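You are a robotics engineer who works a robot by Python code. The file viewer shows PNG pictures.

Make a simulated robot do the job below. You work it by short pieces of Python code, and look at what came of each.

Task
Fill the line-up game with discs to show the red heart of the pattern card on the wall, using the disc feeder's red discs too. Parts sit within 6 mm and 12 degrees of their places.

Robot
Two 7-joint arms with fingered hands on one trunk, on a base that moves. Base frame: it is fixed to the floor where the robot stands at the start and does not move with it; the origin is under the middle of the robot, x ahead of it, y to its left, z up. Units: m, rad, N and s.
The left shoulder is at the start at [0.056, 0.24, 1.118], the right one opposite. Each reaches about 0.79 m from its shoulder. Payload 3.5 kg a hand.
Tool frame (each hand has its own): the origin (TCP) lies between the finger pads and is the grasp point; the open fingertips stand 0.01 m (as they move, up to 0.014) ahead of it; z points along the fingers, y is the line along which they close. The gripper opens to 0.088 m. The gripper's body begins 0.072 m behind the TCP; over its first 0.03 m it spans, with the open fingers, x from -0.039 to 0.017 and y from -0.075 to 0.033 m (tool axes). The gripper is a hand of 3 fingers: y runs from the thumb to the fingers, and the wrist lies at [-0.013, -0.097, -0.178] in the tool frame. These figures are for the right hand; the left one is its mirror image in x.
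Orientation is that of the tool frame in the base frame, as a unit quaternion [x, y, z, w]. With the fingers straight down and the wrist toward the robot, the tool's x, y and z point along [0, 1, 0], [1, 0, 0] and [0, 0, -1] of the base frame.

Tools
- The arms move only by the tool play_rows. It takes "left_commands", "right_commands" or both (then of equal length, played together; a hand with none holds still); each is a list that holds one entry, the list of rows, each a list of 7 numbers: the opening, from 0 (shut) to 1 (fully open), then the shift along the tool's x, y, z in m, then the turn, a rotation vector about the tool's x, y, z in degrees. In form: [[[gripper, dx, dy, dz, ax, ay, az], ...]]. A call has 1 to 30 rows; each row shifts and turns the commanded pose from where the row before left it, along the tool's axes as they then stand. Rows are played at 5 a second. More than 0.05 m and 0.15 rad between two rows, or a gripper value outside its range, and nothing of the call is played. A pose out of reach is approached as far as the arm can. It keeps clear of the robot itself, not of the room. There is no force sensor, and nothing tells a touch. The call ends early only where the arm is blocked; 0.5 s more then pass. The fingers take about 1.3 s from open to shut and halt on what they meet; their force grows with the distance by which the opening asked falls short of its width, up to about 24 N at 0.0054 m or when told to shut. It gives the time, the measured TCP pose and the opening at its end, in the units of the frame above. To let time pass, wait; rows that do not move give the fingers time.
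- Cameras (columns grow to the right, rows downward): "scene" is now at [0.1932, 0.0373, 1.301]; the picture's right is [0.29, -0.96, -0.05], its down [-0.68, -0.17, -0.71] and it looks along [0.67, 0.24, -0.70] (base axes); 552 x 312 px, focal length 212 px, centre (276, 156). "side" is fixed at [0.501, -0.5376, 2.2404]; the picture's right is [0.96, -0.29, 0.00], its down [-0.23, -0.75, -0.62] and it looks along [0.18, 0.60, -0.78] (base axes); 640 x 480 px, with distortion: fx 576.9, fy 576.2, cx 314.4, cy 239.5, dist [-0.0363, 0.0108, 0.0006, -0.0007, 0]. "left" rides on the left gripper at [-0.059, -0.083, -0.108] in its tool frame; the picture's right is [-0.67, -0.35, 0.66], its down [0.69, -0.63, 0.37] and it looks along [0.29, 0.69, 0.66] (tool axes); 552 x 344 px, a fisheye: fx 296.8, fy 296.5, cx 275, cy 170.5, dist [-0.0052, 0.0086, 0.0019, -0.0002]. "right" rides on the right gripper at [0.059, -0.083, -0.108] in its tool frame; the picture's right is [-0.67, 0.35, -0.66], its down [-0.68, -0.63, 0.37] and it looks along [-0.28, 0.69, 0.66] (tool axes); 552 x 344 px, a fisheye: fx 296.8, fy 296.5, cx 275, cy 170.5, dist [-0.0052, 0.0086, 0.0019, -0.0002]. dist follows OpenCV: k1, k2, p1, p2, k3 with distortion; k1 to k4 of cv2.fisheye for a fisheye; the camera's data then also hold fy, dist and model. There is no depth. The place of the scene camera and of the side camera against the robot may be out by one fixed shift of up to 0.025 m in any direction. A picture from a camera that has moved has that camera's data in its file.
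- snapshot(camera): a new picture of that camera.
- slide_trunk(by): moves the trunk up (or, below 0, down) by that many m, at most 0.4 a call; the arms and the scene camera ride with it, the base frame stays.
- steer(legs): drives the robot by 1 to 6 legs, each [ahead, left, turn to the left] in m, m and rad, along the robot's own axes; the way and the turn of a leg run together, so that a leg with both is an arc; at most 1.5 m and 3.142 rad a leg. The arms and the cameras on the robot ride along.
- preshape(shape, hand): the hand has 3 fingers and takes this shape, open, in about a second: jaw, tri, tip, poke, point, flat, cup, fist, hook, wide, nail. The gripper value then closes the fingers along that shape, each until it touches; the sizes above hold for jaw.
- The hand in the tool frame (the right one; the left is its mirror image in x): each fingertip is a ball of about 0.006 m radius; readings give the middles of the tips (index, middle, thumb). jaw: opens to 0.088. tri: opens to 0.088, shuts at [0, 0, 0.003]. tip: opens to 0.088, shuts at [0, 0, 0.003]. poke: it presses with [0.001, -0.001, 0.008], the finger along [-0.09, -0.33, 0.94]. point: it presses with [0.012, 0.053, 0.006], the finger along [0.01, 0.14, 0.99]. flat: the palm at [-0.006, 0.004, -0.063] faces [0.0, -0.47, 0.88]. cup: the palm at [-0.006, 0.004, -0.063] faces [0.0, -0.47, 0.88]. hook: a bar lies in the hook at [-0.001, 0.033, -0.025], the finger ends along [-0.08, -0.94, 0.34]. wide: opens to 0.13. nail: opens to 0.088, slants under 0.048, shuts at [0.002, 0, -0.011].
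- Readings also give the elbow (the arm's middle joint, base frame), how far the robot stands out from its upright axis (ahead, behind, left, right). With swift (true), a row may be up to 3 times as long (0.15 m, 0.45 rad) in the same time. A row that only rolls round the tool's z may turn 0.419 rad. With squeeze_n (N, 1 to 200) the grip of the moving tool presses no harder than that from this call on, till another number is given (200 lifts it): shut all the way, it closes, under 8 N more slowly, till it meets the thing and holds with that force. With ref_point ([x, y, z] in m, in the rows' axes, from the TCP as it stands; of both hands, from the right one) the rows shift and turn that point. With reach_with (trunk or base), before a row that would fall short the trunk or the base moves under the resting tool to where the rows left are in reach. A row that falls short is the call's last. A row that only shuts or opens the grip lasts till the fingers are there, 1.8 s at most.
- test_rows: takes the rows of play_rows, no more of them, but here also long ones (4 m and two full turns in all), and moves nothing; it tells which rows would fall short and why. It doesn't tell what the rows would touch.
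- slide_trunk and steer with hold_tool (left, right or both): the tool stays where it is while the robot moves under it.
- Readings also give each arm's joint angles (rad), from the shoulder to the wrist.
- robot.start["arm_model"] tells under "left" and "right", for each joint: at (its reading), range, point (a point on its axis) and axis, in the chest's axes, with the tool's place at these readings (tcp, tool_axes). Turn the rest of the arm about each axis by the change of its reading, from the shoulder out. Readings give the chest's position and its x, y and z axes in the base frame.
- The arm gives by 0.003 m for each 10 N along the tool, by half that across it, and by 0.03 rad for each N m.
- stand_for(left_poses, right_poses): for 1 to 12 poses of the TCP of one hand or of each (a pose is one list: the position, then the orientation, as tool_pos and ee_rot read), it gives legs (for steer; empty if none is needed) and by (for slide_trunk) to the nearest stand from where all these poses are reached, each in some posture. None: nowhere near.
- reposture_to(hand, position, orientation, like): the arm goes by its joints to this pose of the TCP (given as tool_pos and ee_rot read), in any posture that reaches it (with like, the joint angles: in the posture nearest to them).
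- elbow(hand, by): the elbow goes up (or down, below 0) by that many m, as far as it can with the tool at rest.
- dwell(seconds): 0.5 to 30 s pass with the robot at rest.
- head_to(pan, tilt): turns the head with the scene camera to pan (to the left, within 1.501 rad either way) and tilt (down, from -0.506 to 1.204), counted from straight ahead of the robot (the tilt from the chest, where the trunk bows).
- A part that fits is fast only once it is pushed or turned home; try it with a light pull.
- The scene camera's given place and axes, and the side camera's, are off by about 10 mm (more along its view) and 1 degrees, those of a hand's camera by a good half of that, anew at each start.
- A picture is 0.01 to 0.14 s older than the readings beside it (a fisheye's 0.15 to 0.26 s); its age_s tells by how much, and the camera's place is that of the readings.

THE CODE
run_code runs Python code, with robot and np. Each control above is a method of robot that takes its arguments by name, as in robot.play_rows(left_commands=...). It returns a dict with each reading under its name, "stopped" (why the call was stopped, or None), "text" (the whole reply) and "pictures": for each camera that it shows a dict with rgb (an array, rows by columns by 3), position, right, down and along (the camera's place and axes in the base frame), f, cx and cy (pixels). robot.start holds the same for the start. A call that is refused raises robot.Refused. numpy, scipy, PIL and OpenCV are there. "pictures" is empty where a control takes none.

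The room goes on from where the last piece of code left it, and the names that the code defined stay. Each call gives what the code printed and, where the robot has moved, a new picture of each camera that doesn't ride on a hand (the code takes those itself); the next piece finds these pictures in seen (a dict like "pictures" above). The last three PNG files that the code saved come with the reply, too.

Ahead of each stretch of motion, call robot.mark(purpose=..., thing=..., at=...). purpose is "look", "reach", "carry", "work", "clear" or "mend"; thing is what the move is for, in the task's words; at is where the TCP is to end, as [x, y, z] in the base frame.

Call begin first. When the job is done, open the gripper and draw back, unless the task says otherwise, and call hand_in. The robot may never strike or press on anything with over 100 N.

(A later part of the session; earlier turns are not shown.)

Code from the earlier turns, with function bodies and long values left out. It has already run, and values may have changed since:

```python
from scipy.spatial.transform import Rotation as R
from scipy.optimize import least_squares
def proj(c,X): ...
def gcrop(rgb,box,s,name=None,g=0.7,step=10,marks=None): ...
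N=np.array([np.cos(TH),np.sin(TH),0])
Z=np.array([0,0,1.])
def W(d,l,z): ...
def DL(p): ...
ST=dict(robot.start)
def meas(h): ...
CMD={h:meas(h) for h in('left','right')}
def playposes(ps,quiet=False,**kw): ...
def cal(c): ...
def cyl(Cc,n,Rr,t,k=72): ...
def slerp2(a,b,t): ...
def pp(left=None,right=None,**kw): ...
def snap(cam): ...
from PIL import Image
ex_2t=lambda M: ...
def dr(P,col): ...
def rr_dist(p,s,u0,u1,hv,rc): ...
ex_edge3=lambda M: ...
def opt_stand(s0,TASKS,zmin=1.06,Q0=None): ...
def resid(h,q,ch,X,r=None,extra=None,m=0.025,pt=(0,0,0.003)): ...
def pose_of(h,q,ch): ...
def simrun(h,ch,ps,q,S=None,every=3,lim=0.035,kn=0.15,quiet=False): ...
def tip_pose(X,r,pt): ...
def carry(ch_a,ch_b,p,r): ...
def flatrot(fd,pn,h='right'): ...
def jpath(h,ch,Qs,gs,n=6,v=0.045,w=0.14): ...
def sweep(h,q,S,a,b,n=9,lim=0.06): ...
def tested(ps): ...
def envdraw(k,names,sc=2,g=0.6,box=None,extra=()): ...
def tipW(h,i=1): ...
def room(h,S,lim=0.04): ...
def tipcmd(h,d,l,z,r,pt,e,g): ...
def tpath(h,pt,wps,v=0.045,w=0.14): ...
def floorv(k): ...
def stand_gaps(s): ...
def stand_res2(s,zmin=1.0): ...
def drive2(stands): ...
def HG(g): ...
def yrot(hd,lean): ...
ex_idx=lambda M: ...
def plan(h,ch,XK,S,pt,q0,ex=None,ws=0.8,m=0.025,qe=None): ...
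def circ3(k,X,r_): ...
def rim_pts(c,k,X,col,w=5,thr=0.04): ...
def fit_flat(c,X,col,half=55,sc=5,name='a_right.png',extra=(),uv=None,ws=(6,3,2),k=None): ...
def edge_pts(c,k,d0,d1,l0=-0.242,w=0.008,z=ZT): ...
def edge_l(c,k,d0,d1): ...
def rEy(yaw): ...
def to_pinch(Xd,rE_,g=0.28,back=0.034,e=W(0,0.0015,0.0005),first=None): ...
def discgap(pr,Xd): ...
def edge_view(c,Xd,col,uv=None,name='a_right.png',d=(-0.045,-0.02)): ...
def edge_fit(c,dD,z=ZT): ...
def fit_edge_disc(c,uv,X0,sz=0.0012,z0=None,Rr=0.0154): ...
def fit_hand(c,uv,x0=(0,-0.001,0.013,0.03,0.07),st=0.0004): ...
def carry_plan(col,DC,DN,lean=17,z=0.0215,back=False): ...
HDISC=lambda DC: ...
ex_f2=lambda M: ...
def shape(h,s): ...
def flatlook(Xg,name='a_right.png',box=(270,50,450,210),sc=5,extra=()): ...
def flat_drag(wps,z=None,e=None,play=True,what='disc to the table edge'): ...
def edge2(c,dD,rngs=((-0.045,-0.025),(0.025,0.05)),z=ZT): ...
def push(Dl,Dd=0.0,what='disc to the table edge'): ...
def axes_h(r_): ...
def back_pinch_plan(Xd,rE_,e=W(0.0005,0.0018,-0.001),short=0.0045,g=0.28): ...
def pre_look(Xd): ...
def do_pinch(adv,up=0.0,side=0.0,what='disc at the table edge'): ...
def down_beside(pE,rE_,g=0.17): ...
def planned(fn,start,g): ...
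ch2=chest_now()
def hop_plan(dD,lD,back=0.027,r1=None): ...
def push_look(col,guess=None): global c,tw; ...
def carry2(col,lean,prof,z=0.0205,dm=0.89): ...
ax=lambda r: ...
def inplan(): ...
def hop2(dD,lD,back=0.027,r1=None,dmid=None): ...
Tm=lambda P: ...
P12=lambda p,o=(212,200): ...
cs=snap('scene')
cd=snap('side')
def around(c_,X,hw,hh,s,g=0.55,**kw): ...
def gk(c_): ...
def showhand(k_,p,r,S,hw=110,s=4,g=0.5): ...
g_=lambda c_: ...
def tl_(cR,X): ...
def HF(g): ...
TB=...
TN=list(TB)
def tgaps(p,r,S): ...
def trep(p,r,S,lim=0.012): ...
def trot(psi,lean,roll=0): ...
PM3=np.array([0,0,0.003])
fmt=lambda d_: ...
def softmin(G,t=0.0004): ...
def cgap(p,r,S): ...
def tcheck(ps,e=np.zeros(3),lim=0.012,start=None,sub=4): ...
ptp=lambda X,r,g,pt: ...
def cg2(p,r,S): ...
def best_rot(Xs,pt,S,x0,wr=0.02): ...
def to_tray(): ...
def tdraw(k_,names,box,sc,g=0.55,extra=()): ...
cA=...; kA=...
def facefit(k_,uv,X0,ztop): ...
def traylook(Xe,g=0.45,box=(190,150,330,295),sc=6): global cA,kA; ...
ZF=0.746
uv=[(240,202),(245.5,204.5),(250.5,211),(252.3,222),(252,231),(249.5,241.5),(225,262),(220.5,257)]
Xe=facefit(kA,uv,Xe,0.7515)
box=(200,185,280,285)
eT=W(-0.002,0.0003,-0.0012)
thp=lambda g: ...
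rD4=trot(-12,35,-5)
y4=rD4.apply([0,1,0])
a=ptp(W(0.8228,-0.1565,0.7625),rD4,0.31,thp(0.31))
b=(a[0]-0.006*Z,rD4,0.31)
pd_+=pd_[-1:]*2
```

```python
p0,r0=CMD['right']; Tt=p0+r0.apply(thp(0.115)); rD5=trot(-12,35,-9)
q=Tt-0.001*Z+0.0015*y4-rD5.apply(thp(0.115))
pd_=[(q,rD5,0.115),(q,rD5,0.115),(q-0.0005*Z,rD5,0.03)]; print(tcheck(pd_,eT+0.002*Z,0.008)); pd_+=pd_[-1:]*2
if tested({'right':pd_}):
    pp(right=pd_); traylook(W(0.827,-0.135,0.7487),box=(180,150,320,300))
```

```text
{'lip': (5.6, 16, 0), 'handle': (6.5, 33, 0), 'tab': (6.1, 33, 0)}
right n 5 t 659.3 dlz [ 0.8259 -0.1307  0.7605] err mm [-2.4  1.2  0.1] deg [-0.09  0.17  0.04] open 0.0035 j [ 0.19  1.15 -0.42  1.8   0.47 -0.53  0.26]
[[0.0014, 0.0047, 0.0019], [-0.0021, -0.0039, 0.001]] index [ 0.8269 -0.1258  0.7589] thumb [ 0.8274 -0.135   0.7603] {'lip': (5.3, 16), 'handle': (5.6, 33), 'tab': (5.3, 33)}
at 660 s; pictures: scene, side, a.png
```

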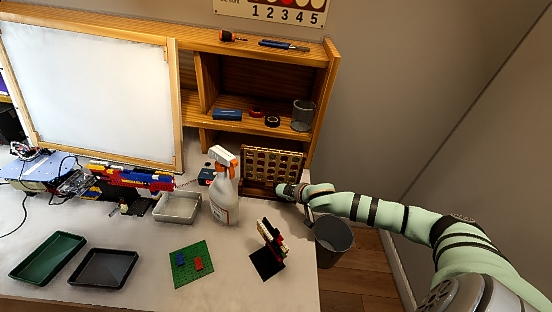

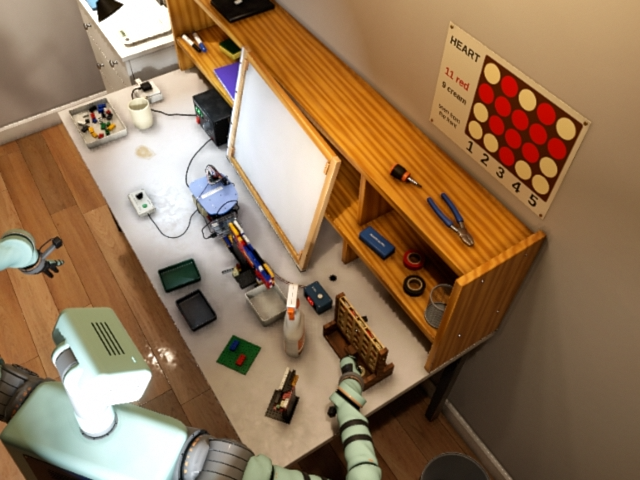

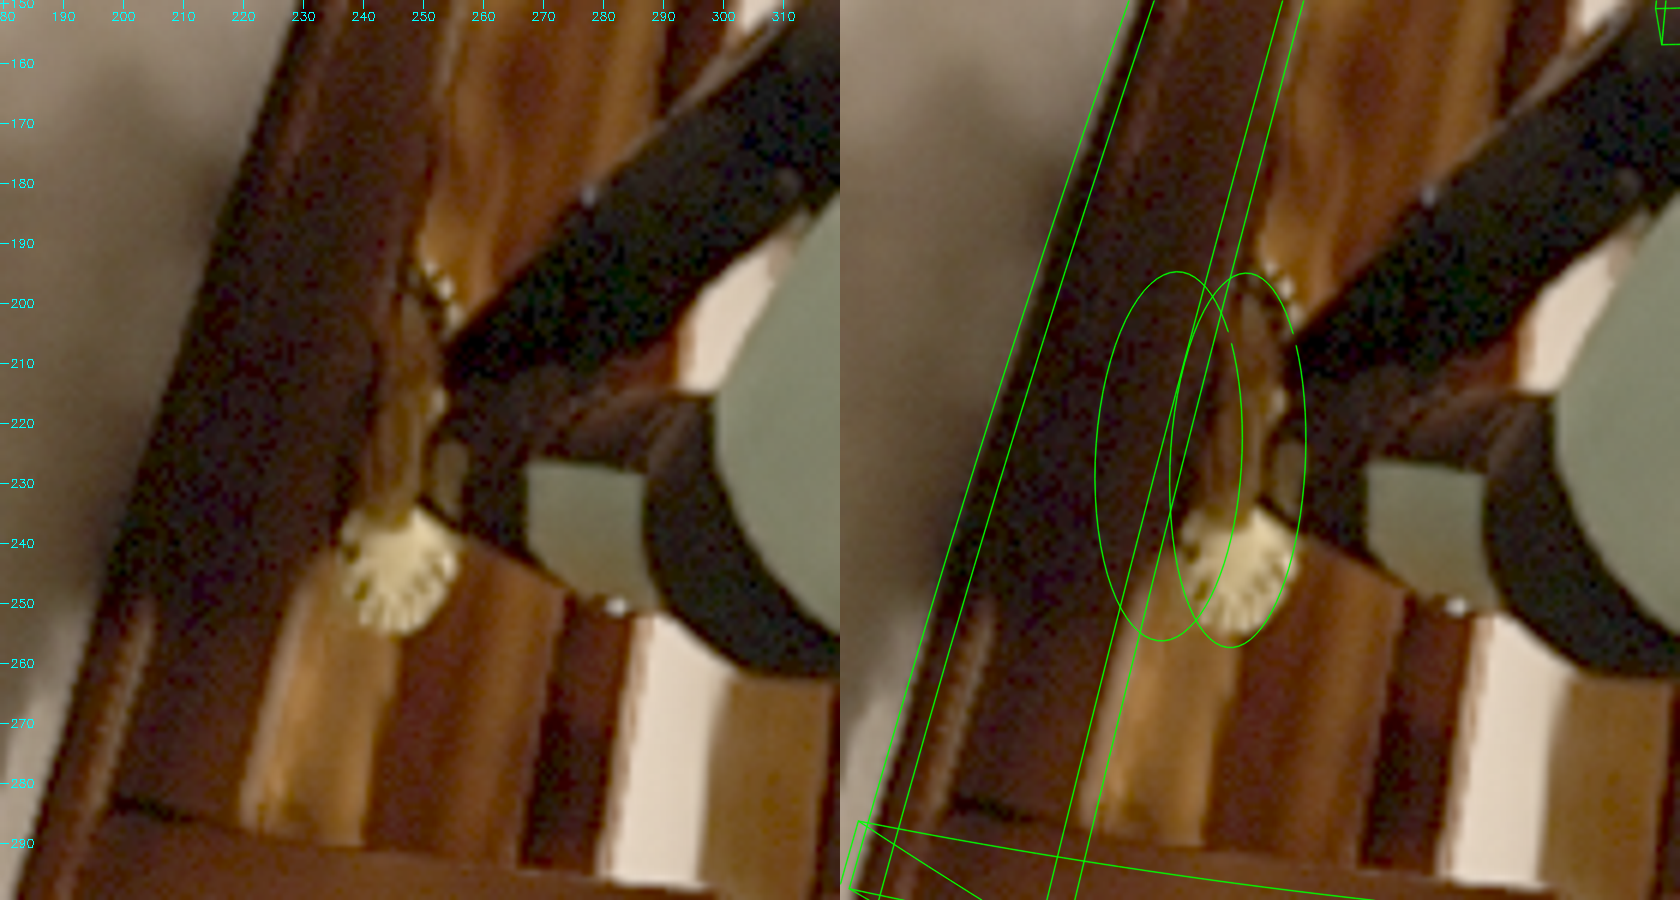

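```python
XD0=W(0.828,-0.1355,ZF+0.006); rPi=trot(-10,35,2); yh=rPi.apply([0,1,0]); yh[2]=0; fh=np.cross(yh,Z); fh*=np.sign(fh@N)
XPi=XD0+0.0003*yh+0.0007*N+0.0008*Z; p0,r0=CMD['right']; Th=XPi+0.010*Z-0.005*fh; M1=p0+r0.apply(PM3)+eT+W(-0.002,0,0.0095)
w=[(M1,r0,0.03)]*3+[((M1+Th)/2+0.001*Z,slerp2(r0,rPi,0.5),0.17),(Th,rPi,0.32),(Th,rPi,0.39)]
ph_=[ptp(X,r,g,PM3) for X,r,g in w]; print(tcheck(ph_,eT,0.008),tcheck([ptp(XPi,rPi,0.39,PM3)],eT,0.008,start=ph_[-1])); ph_+=ph_[-1:]*2
if tested({'right':ph_}):
    robot.mark(purpose='reach',thing='cream disc in the catch tray',at=[float(a) for a in ptp(XPi,rPi,0.39,PM3)[0]]); pp(right=ph_); traylook(XD0-0.0033*Z,box=(180,150,320,300))
```

```text
{'handle': (1.0, 8, 5), 'tab': (3.4, 33, 4), 'wall': (4.4, 18, 5), 'lip': (7.4, 1, 5)} {'wall': (2.3, 19, 0), 'lip': (3.0, 16, 0), 'handle': (0.7, 8, 0), 'tab': (3.5, 33, 0)}
right n 8 t 664.5 dlz [ 0.8236 -0.1347  0.7643] err mm [-0.5 -0.4 -2.2] deg [0.01 0.25 0.06] open 0.0337 j [ 0.34  1.25 -0.56  1.83  0.68 -0.73  0.21]
[[-0.0003, 0.0226, 0.0031], [0.0005, -0.0244, 0.0028]] index [ 0.8295 -0.1128  0.7611] thumb [ 0.8205 -0.159   0.7626] {'wall': (3.3, 19), 'lip': (7.6, 14), 'handle': (0.7, 8), 'tab': (3.9, 8)}
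at 665 s; pictures: scene, side, a.png
```

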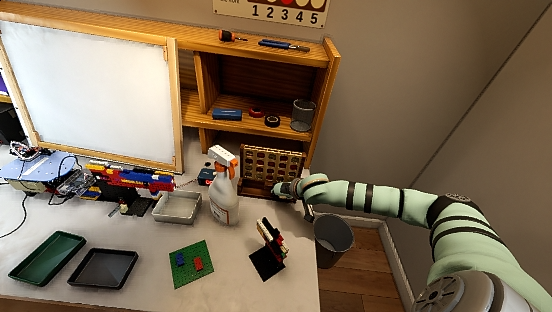

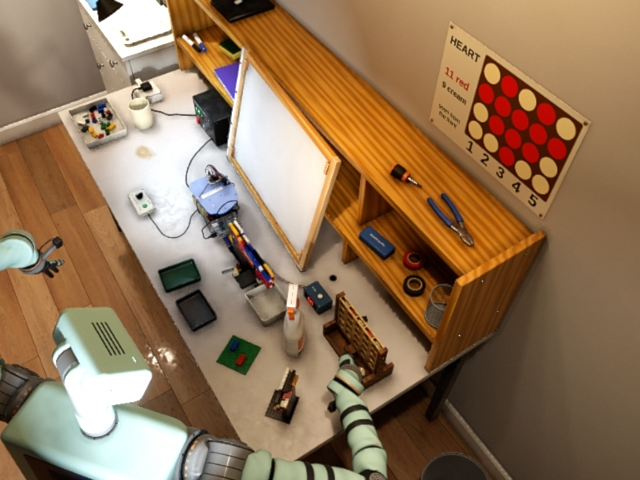

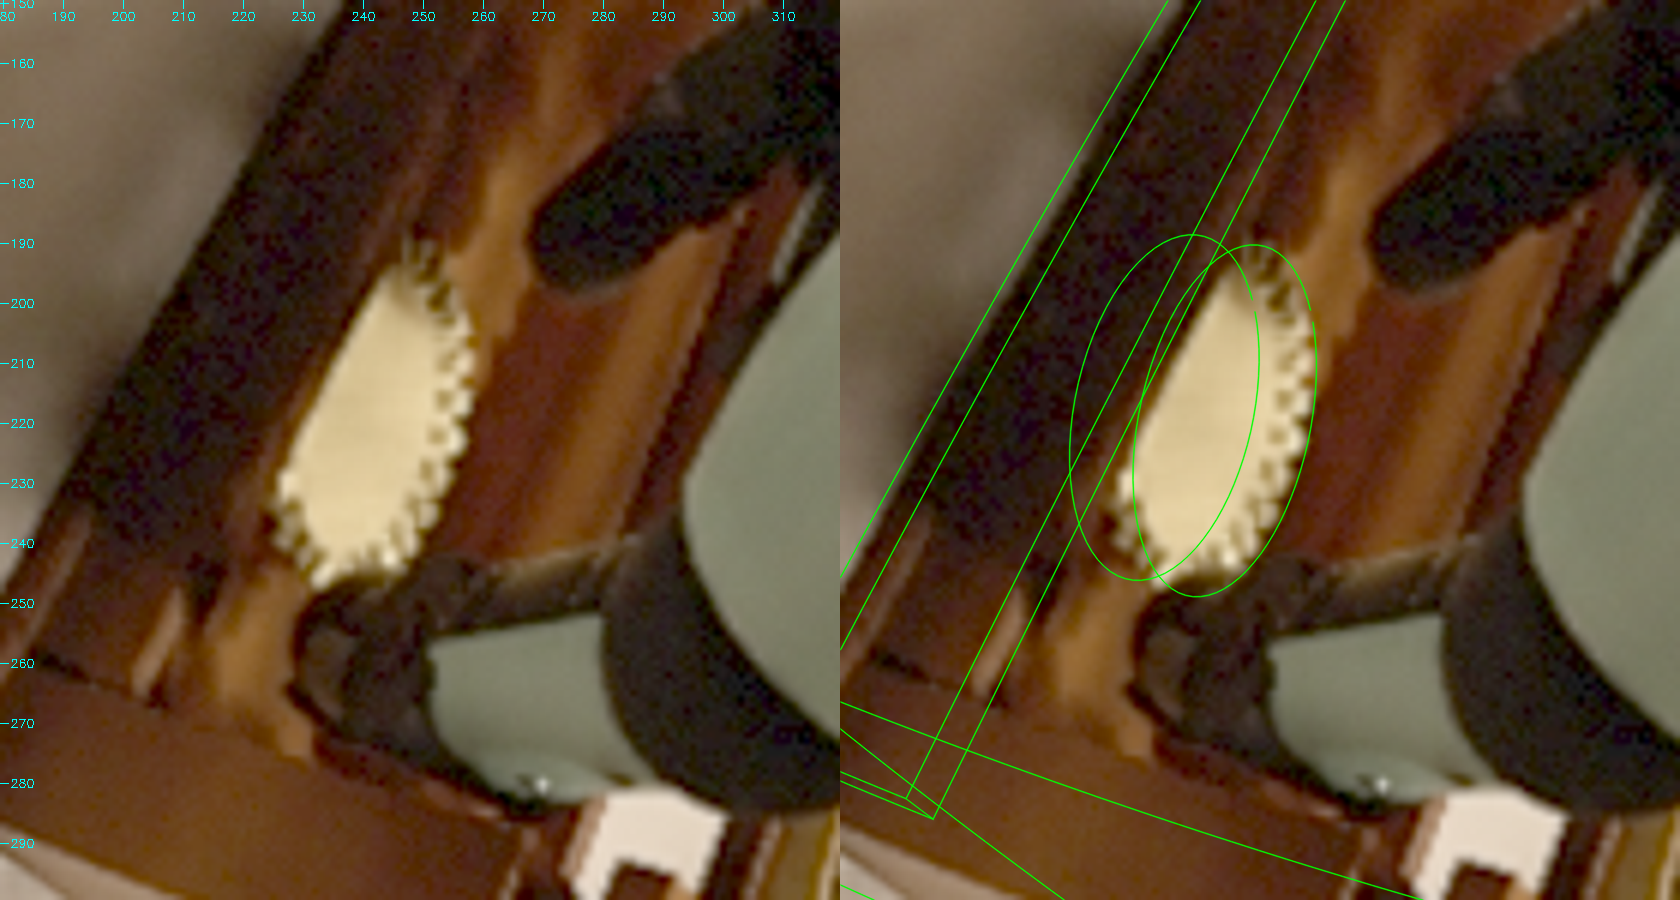

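```python
cs1=snap('scene'); cd1=snap('side')
Image.fromarray(np.vstack([np.hstack([gcrop(c_['rgb'],(228,135,318,210),8,None,g=0.55) for c_ in(cs,cs1)]),np.hstack([gcrop(c_['rgb'],(315,285,405,395),8,None,g=0.55) for c_ in(cd,cd1)])])).save('a.png')
Image.fromarray(tdraw(kA,['wall','lip','handle','wallL','slider','grid'],(130,0,552,344),4,g=0.5)).save('b.png')
print(DL(cs['position']),DL(cs1['position']))
```

```text
[ 0.3516 -0.0864  1.314 ] [ 0.3512 -0.0872  1.3141]
at 667 s; pictures: a.png, b.png
```

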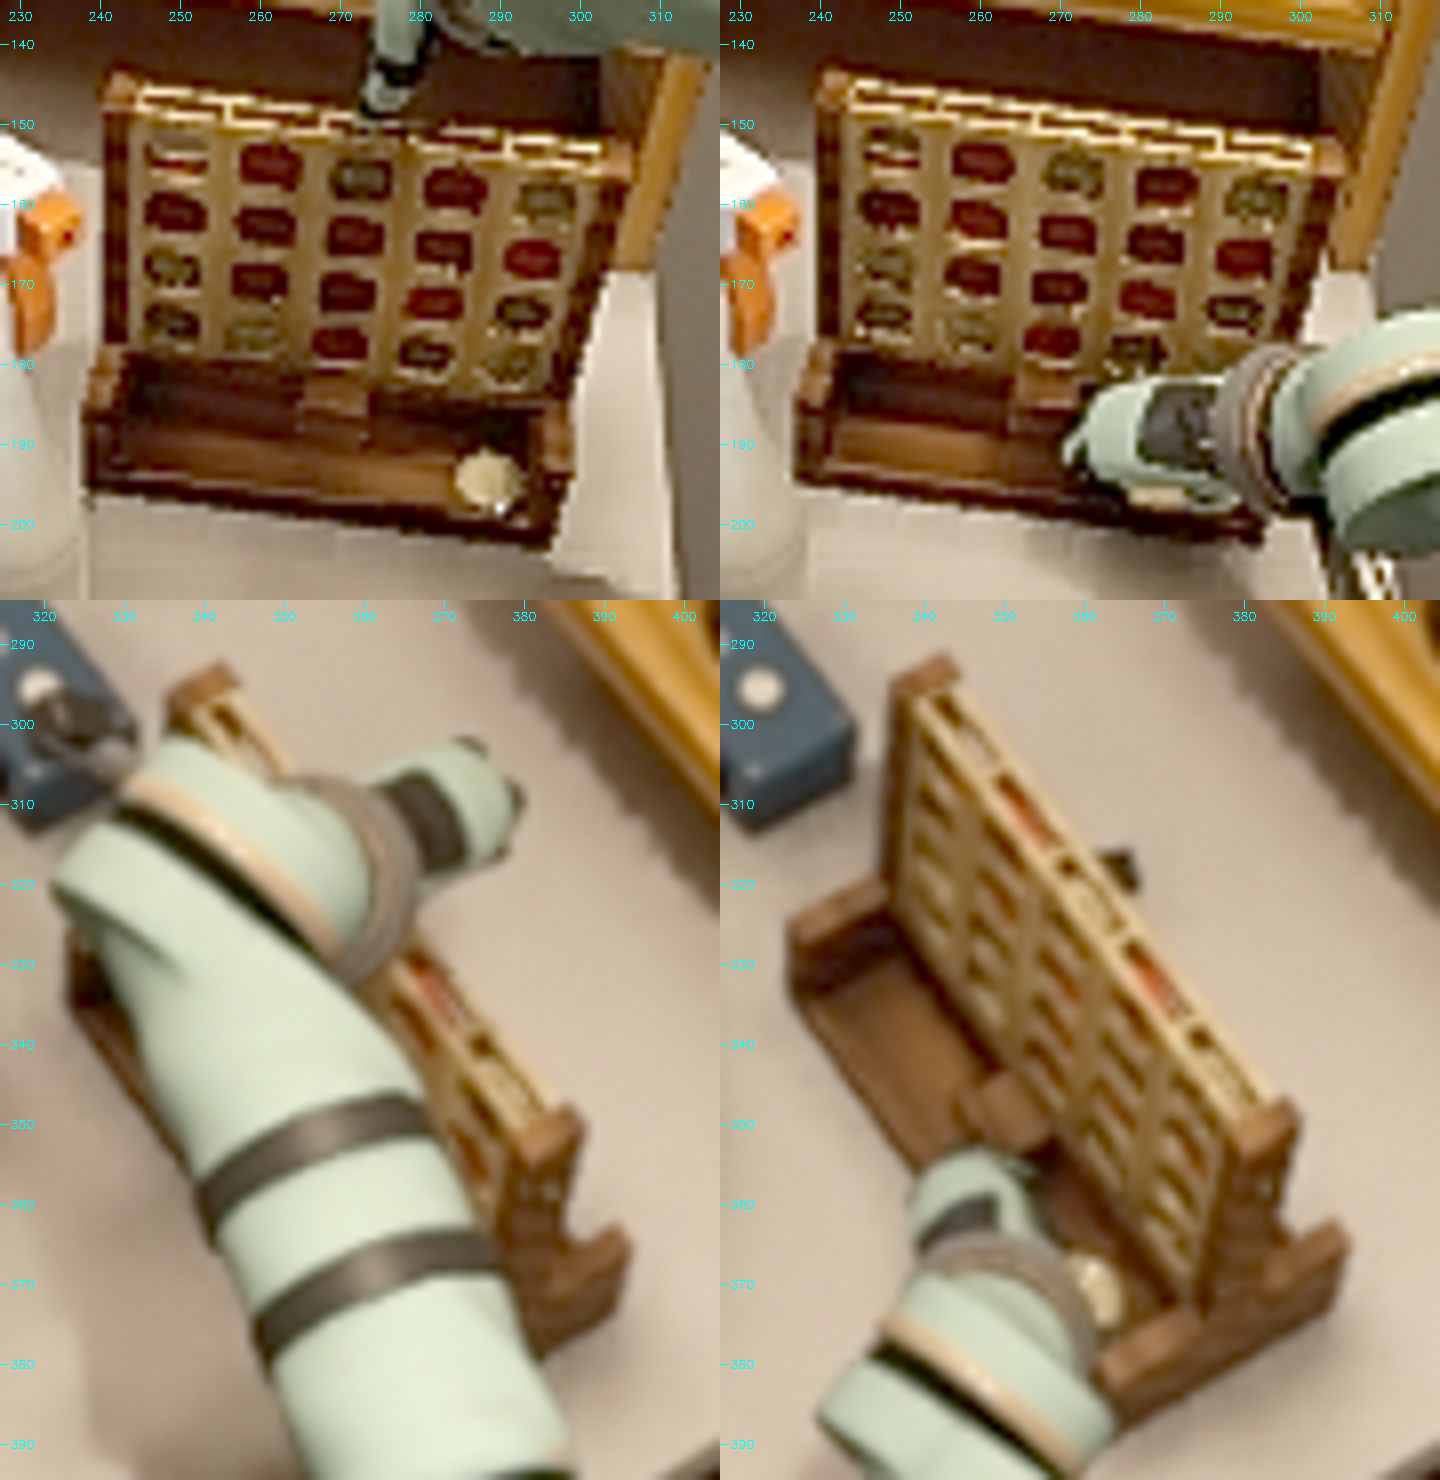

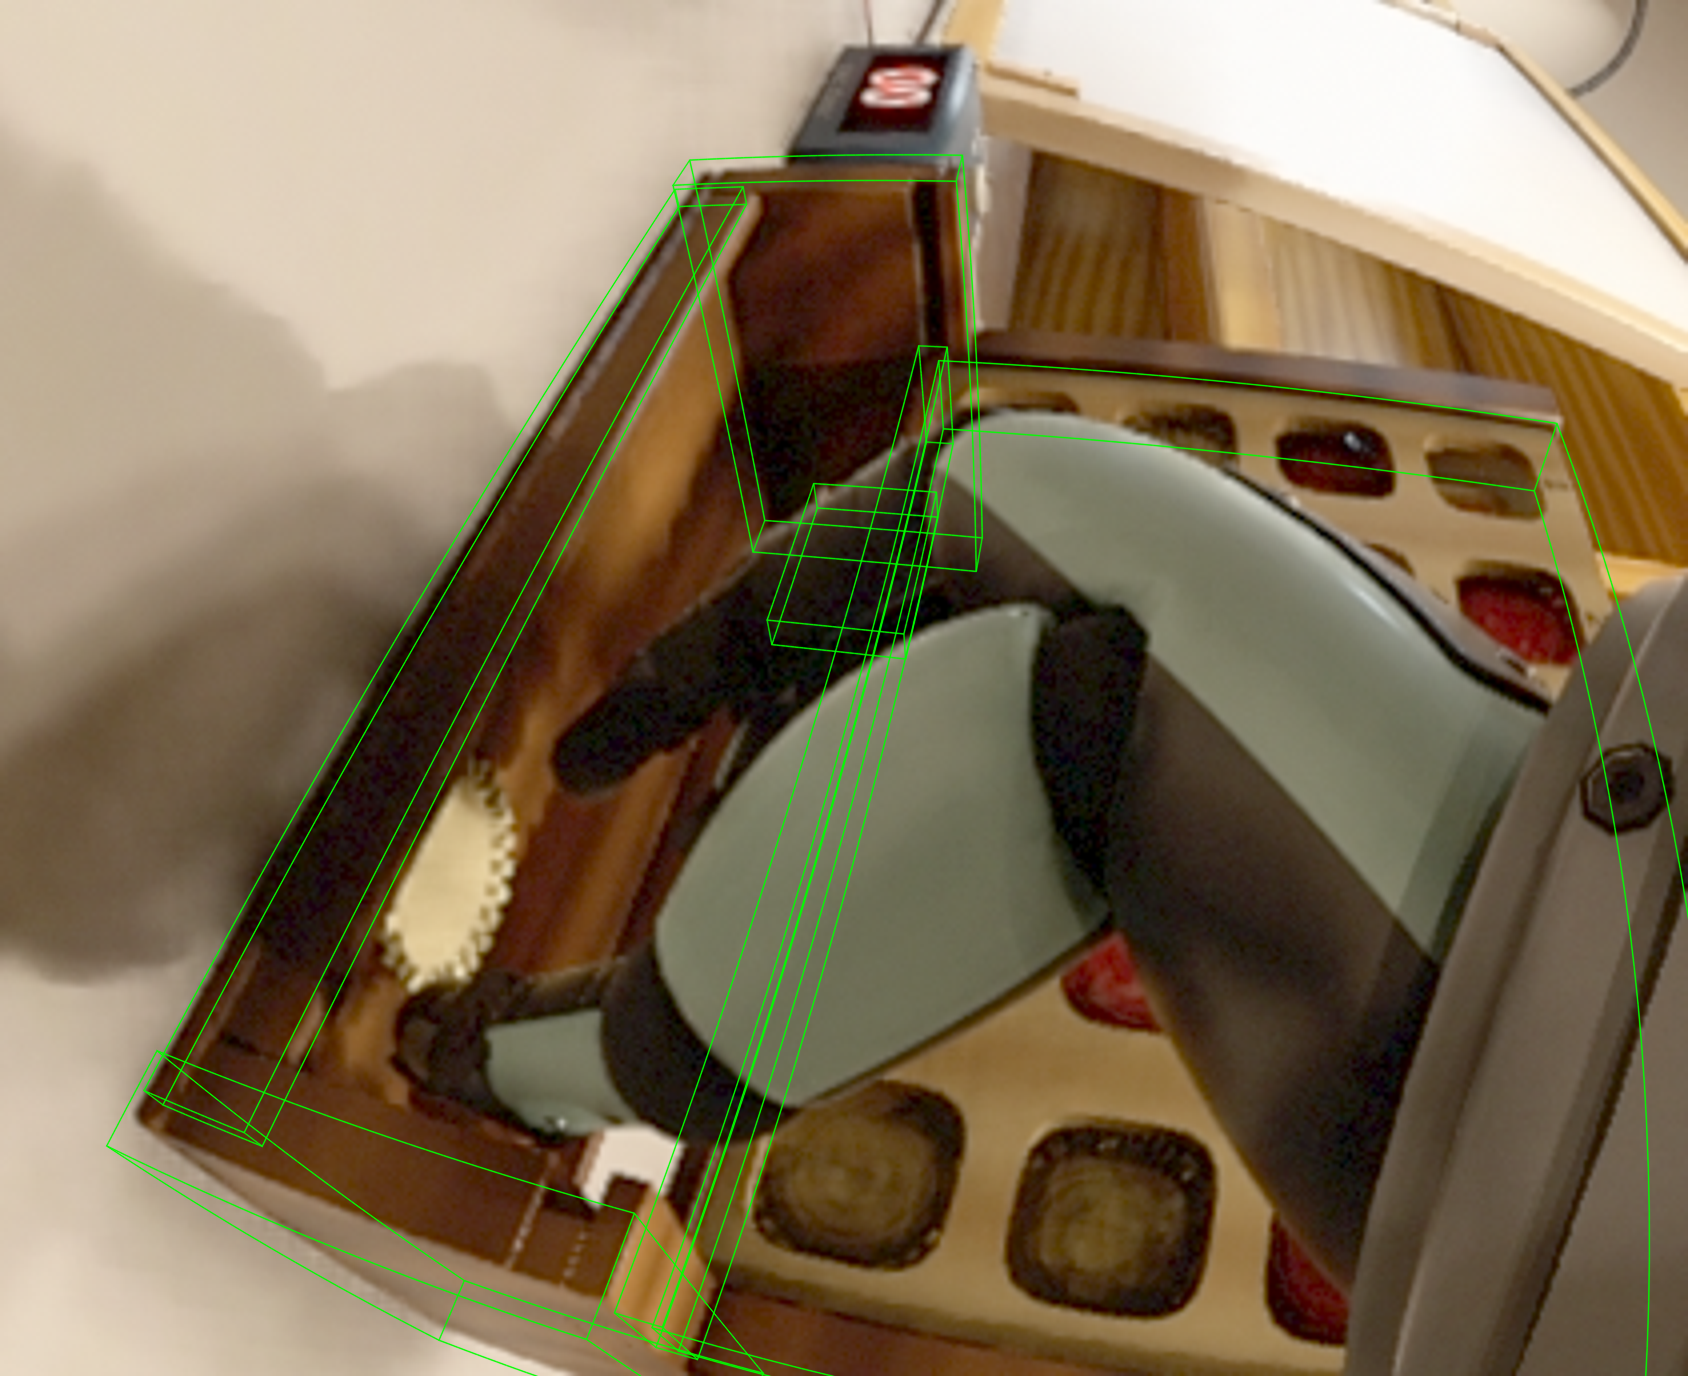

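```python
Q4=lambda p:np.array(p,float)/4+[130,0]-0.5
def regist(k_,pts,uv):
    C0=W(0.83,-0.135,0.75)
    def tf(x,P_): return C0+W(*x[:3])+R.from_rotvec(x[3]*Z).apply(P_-C0)
    P_=np.array([W(*p) for p in pts]); so=least_squares(lambda x:(proj(k_,tf(x,P_))-uv).ravel(),np.zeros(4),x_scale=[.001,.001,.001,.01]); print('game shift mm',(so.x[:3]*1000).round(1),'yaw',round(np.degrees(so.x[3]),2),so.fun.round(1)); return so.x
xg=regist(kA,[(0.805,-0.1875,0.7405),(0.805,-0.1755,0.7955),(0.805,-0.1875,0.7955),(0.8102,0.0095,0.7543),(0.805,0.0215,0.7405),(0.805,0.0095,0.7955),(0.8102,-0.1755,0.7543)],Q4([(137,1110),(655,1190),(603,1325),(762,203),(700,175),(957,185),(305,1064)]))
uv=[(249,189.5),(254,194),(257.7,203),(258.5,213),(257,223),(253.5,234),(247,244),(233,247.5),(227.5,243),(225,236)]
Xe=facefit(kA,uv,Xe,0.7522+xg[2]); ti,tt=tipW('right',0),tipW('right',2); mid=(ti+tt)/2
print('disc minus tips middle: along y',round((Xe-mid)@yh*1000,1),'ahead',round((Xe-mid)@fh*1000,1),'tips over floor',round((ti[2]-ZF-xg[2])*1000,1),round((tt[2]-ZF-xg[2])*1000,1),'gap',round(np.linalg.norm(ti-tt)*1000,1))
```

```text
game shift mm [0.5 2.9 1. ] yaw -0.9 [-2.1  3.1  0.5 -2.2  1.7 -4.7 -1.4  1.7  0.8 -2.4  0.4  0.4 -1.3  5.1]
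[ 0.8248 -0.1375] [ 0.5  0.2  0.5  0.8  0.6  0.4 -0.2 -0.3  1.   1.7]
disc minus tips middle: along y -1.6 ahead 0.1 tips over floor 14.2 15.6 gap 47.0
at 667 s; pictures: none, as the robot has not moved
```

```python
p0,r0=CMD['right']; q=p0+0.0024*fh-0.0004*yh
pl=[(q-0.0015*fh-0.003*Z,r0,0.354),(q-0.0075*Z,r0,0.354),(q-0.0112*Z,r0,0.354)]; pl+=pl[-1:]*2
robot.mark(purpose='reach',thing='cream disc in the catch tray',at=[float(a) for a in pl[-1][0]]); pp(right=pl); traylook(W(0.8265,-0.1365,0.749),box=(190,160,320,290),sc=6.5)
```

```text
right n 5 t 668.8 dlz [ 0.8257 -0.1344  0.7555] err mm [-0.8  0.7  0.2] deg [-0.06  0.14  0.2 ] open 0.0292 j [ 0.34  1.23 -0.57  1.8   0.66 -0.71  0.2 ]
[[-0.0008, 0.0205, 0.0037], [-0.0002, -0.0223, 0.0034]] index [ 0.832  -0.1148  0.7523] thumb [ 0.8238 -0.1568  0.7535] {'wall': (4.3, 19), 'lip': (2.5, 15), 'handle': (3.1, 9), 'tab': (3.6, 32)}
at 669 s; pictures: scene, side, a.png
```

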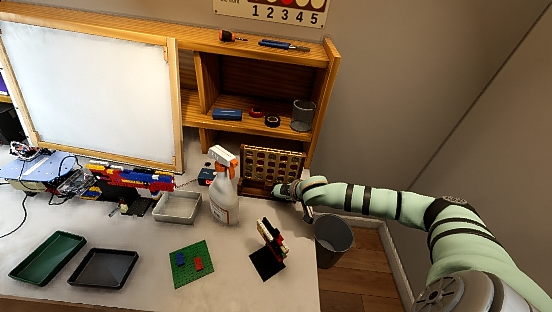

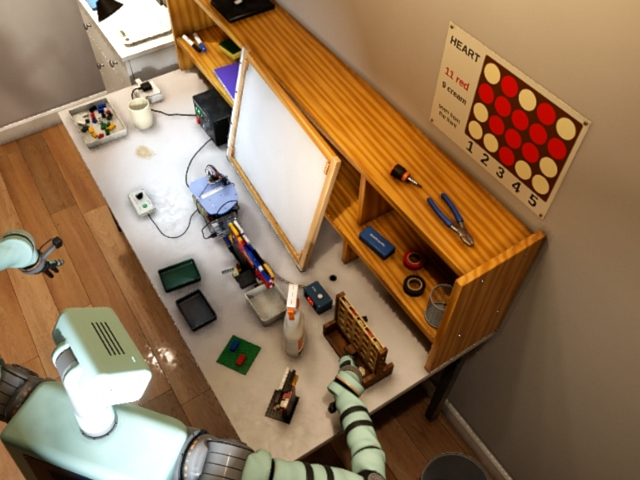

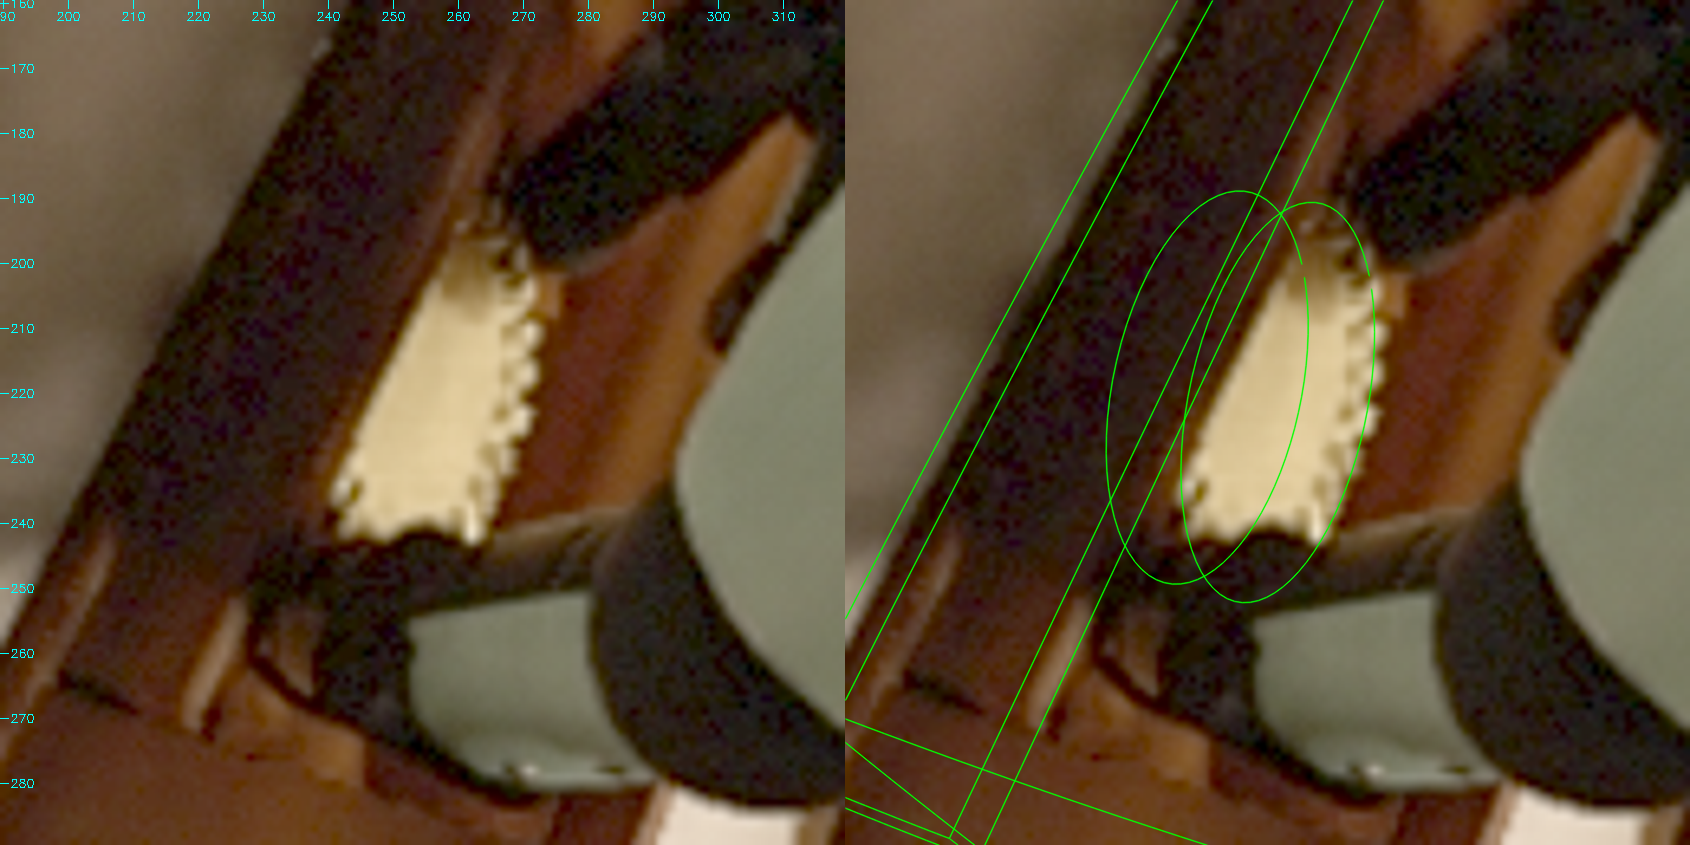

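```python
TB0=dict(TB)
for k_ in('wall','handle','tab','post'): b=np.array(TB0[k_]); b[1]+=0.0025 if k_ in('wall','post') else 0.0005; TB[k_]=tuple(map(tuple,b))
TBB=np.array([TB[k] for k in TN]); S35=HF(0.35)
Mc=W(0.8275,-0.1358,0.7528); print(fmt(trep(Mc-rPi.apply(PM3),rPi,S35,0.008)))
res=[]
for psi in(-10,-6,-2):
    for lean in(35,38,41):
        for roll in(2,0,-2):
            for dl in(0,-0.001,-0.002):
                r=trot(psi,lean,roll); m=min(tgaps(Mc+W(0.0005,dl,0.016)*t-slerp2(rPi,r,t).apply(PM3),slerp2(rPi,r,t),S35).min() for t in(0.33,0.66,1)); res.append((round(m*1000,1),psi,lean,roll,dl))
res.sort(reverse=True); print(res[:8]); print([x for x in res if x[1:4]==(-10,35,2)])
```

```text
{'wall': (1.0, 19), 'lip': (2.5, 16), 'handle': (4.4, 9), 'tab': (5.0, 32)}
[(np.float64(1.3), -10, 41, 2, 0), (np.float64(1.1), -10, 38, 2, 0), (np.float64(1.0), -10, 41, 0, 0), (np.float64(0.9), -10, 41, 2, -0.001), (np.float64(0.9), -10, 35, 2, 0), (np.float64(0.6), -10, 41, -2, 0), (np.float64(0.6), -10, 38, 0, 0), (np.float64(0.4), -10, 38, 2, -0.001)]
[(np.float64(0.9), -10, 35, 2, 0), (np.float64(-0.1), -10, 35, 2, -0.001), (np.float64(-1.1), -10, 35, 2, -0.002)]
at 669 s; pictures: none, as the robot has not moved
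```

```python
w=[(Mc+W(0.0005,0,0.009),trot(-10,36,2)),(Mc+W(-0.002,0.0003,0.0175),trot(-10,37,2)),(W(0.797,-0.136,0.770),trot(-7,32,2)),(W(0.776,-0.143,0.761),trot(-3,26,1.5)),(W(0.771,-0.149,0.7478),trot(0,22,1.5))]
p0,r0=CMD['right']; e_=Mc-0.002*Z-r0.apply(PM3)-p0; print('offset',DL(e_).round(4)); e_[2]=-0.0015
hp=[(X-r.apply(PM3)-e_,r,0.0) for X,r in w]; print(tcheck([(p,r,0.35) for p,r,g in hp],e_,0.015,start=(p0+0.002*Z,r0,0.35))); simrun('right',ch2,hp,ST['right_joint angles'],HG(0.35),kn=0.04,every=2)
print([round((a[1].inv()*b[1]).magnitude(),3) for a,b in zip([(p0,r0)]+hp[:-1],hp)])
if tested({'right':hp}):
    robot.mark(purpose='reach',thing='cream disc in the catch tray',at=[float(a) for a in p0-0.004*Z])
    playposes({'right':[(p0,r0,0.0)]},squeeze_n=13,quiet=True); print('pinch',ST['right_fingertips'][0::2])
    playposes({'right':[(p0-0.004*Z,r0,0.0)]},squeeze_n=1,quiet=True); print('pressed',ST['right_fingertips'][0::2],DL(meas('right')[0]-CMD['right'][0]).round(4))
    robot.mark(purpose='carry',thing='cream disc out of the catch tray onto the table',at=[float(a) for a in hp[-1][0]])
    playposes({'right':hp+hp[-1:]*2}); cA=snap('right'); kA=cal(cA); print(cA['tips'][[0,2]].tolist())
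    Image.fromarray(gcrop(cA['rgb'],(120,60,420,344),4,None,g=0.55)).save('a.png')
```

```text
offset [-0.0006 -0.0004 -0.002 ]
{'wall': (1.0, 19, 0), 'lip': (4.3, 15, 0), 'handle': (2.9, 8, 0), 'tab': (4.6, 7, 1), 'slider': (12.7, 33, 0), 'floor': (12.7, 5, 0), 'table': (12.2, 5, 4)}
0 tcp [ 0.827 -0.135  0.766] q [ 0.34  1.23 -0.57  1.82  0.65 -0.74  0.21] elbow [ 0.6  -0.46  1.01] 
2 tcp [ 0.796 -0.135  0.774] q [ 0.31  1.31 -0.57  1.92  0.74 -0.72  0.2 ] elbow [ 0.6  -0.47  1.03] 
4 tcp [ 0.77  -0.149  0.752] q [ 0.4   1.43 -0.78  1.87  1.09 -0.46 -0.12] elbow [ 0.61 -0.47  1.06] 
least room {'grid': (4, 0, 0), 'footR': (-1, 8, 0), 'lip': (7, 1, 0), 'tab': (-4, 3, 0), 'tower': (34, 15, 1), 'table': (33, 3, 4)}
[0.017, 0.017, 0.1, 0.124, 0.086]
pinch [[0.0002, 0.0204, 0.0043], [-0.0005, -0.0187, 0.0027]]
pressed [[0.0001, 0.0172, 0.0023], [-0.003, -0.0161, 0.0019]] [-0.0025  0.0015  0.0037]
right n 7 t 675.1 dlz [ 0.7684 -0.1483  0.7517] err mm [-2.1  0.3 -0.4] deg [ 0.14  0.12 -0.1 ] open 0.0 j [ 0.39  1.45 -0.77  1.88  1.09 -0.45 -0.11]
[[-0.0002, 0.0039, 0.0027], [0.0004, -0.0057, 0.0033]]
at 675 s; pictures: scene, side, a.png
```

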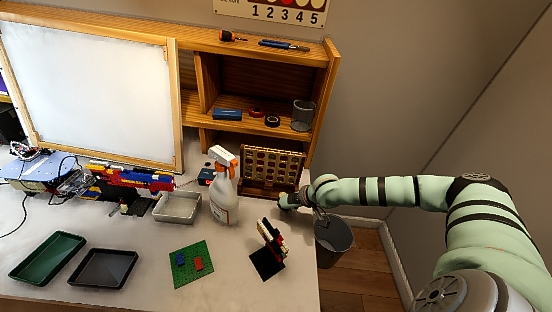

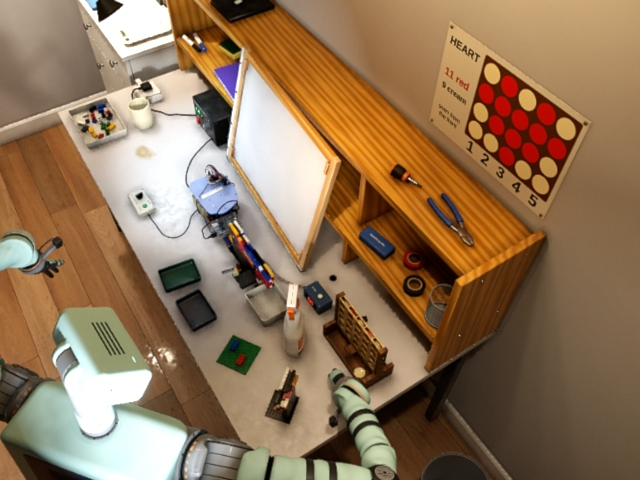

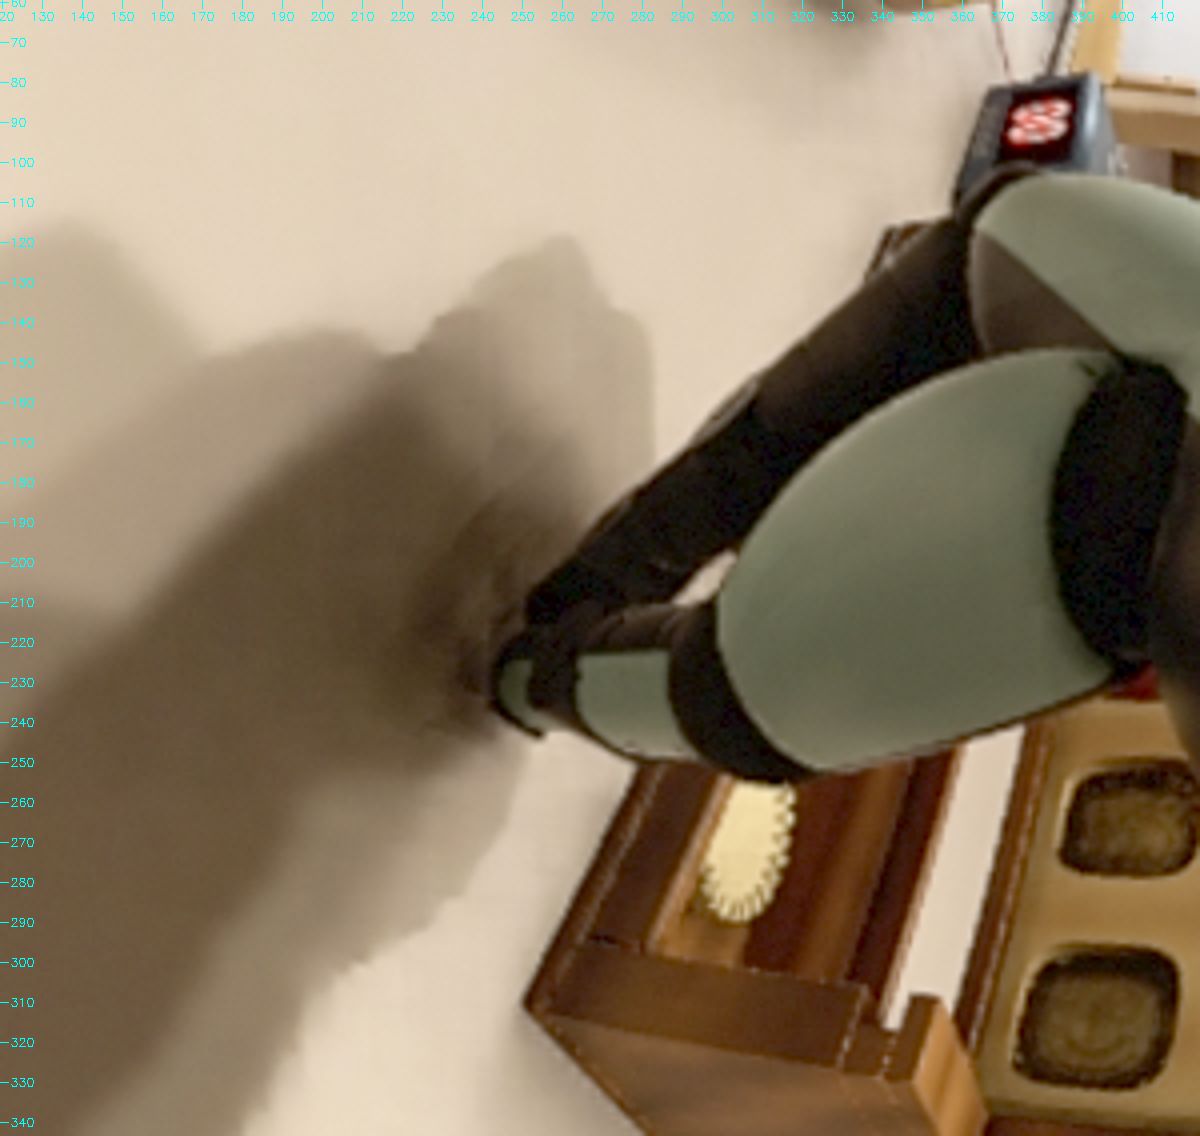

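```python
TB=dict(TB0); TBB=np.array([TB[k] for k in TN]); cA=snap('right'); kA=cal(cA)
box=(235,235,385,344); Image.fromarray(gcrop(cA['rgb'],box,10,None,g=0.5,step=5)).save('a.png')
Image.fromarray(tdraw(kA,['wall','lip','handle','wallL','slider','post'],box,10,g=0.5,extra=list(cyl(W(0.827,-0.136,0.749),Z,0.0156,0.0062)))).save('b.png')
cd2=snap('side'); Image.fromarray(np.hstack([gcrop(c_['rgb'],(315,285,405,395),6,None,g=0.55) for c_ in(cd,cd1,cd2)])).save('c.png')
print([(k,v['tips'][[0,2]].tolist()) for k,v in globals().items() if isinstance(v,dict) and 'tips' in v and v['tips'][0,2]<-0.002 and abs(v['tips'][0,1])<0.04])
```

```text
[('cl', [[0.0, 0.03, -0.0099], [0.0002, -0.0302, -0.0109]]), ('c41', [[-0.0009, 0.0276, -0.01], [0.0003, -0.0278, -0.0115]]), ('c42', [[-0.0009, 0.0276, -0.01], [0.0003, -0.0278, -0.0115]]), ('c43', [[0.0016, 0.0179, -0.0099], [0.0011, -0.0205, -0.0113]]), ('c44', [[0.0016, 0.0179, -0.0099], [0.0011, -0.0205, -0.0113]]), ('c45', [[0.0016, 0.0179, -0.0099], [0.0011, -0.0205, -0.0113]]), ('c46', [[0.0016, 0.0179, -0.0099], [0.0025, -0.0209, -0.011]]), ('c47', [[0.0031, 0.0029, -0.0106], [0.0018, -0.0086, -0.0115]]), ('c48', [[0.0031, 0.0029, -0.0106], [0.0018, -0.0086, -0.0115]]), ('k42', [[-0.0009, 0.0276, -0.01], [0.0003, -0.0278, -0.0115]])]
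at 675 s; pictures: a.png, b.png, c.png
```

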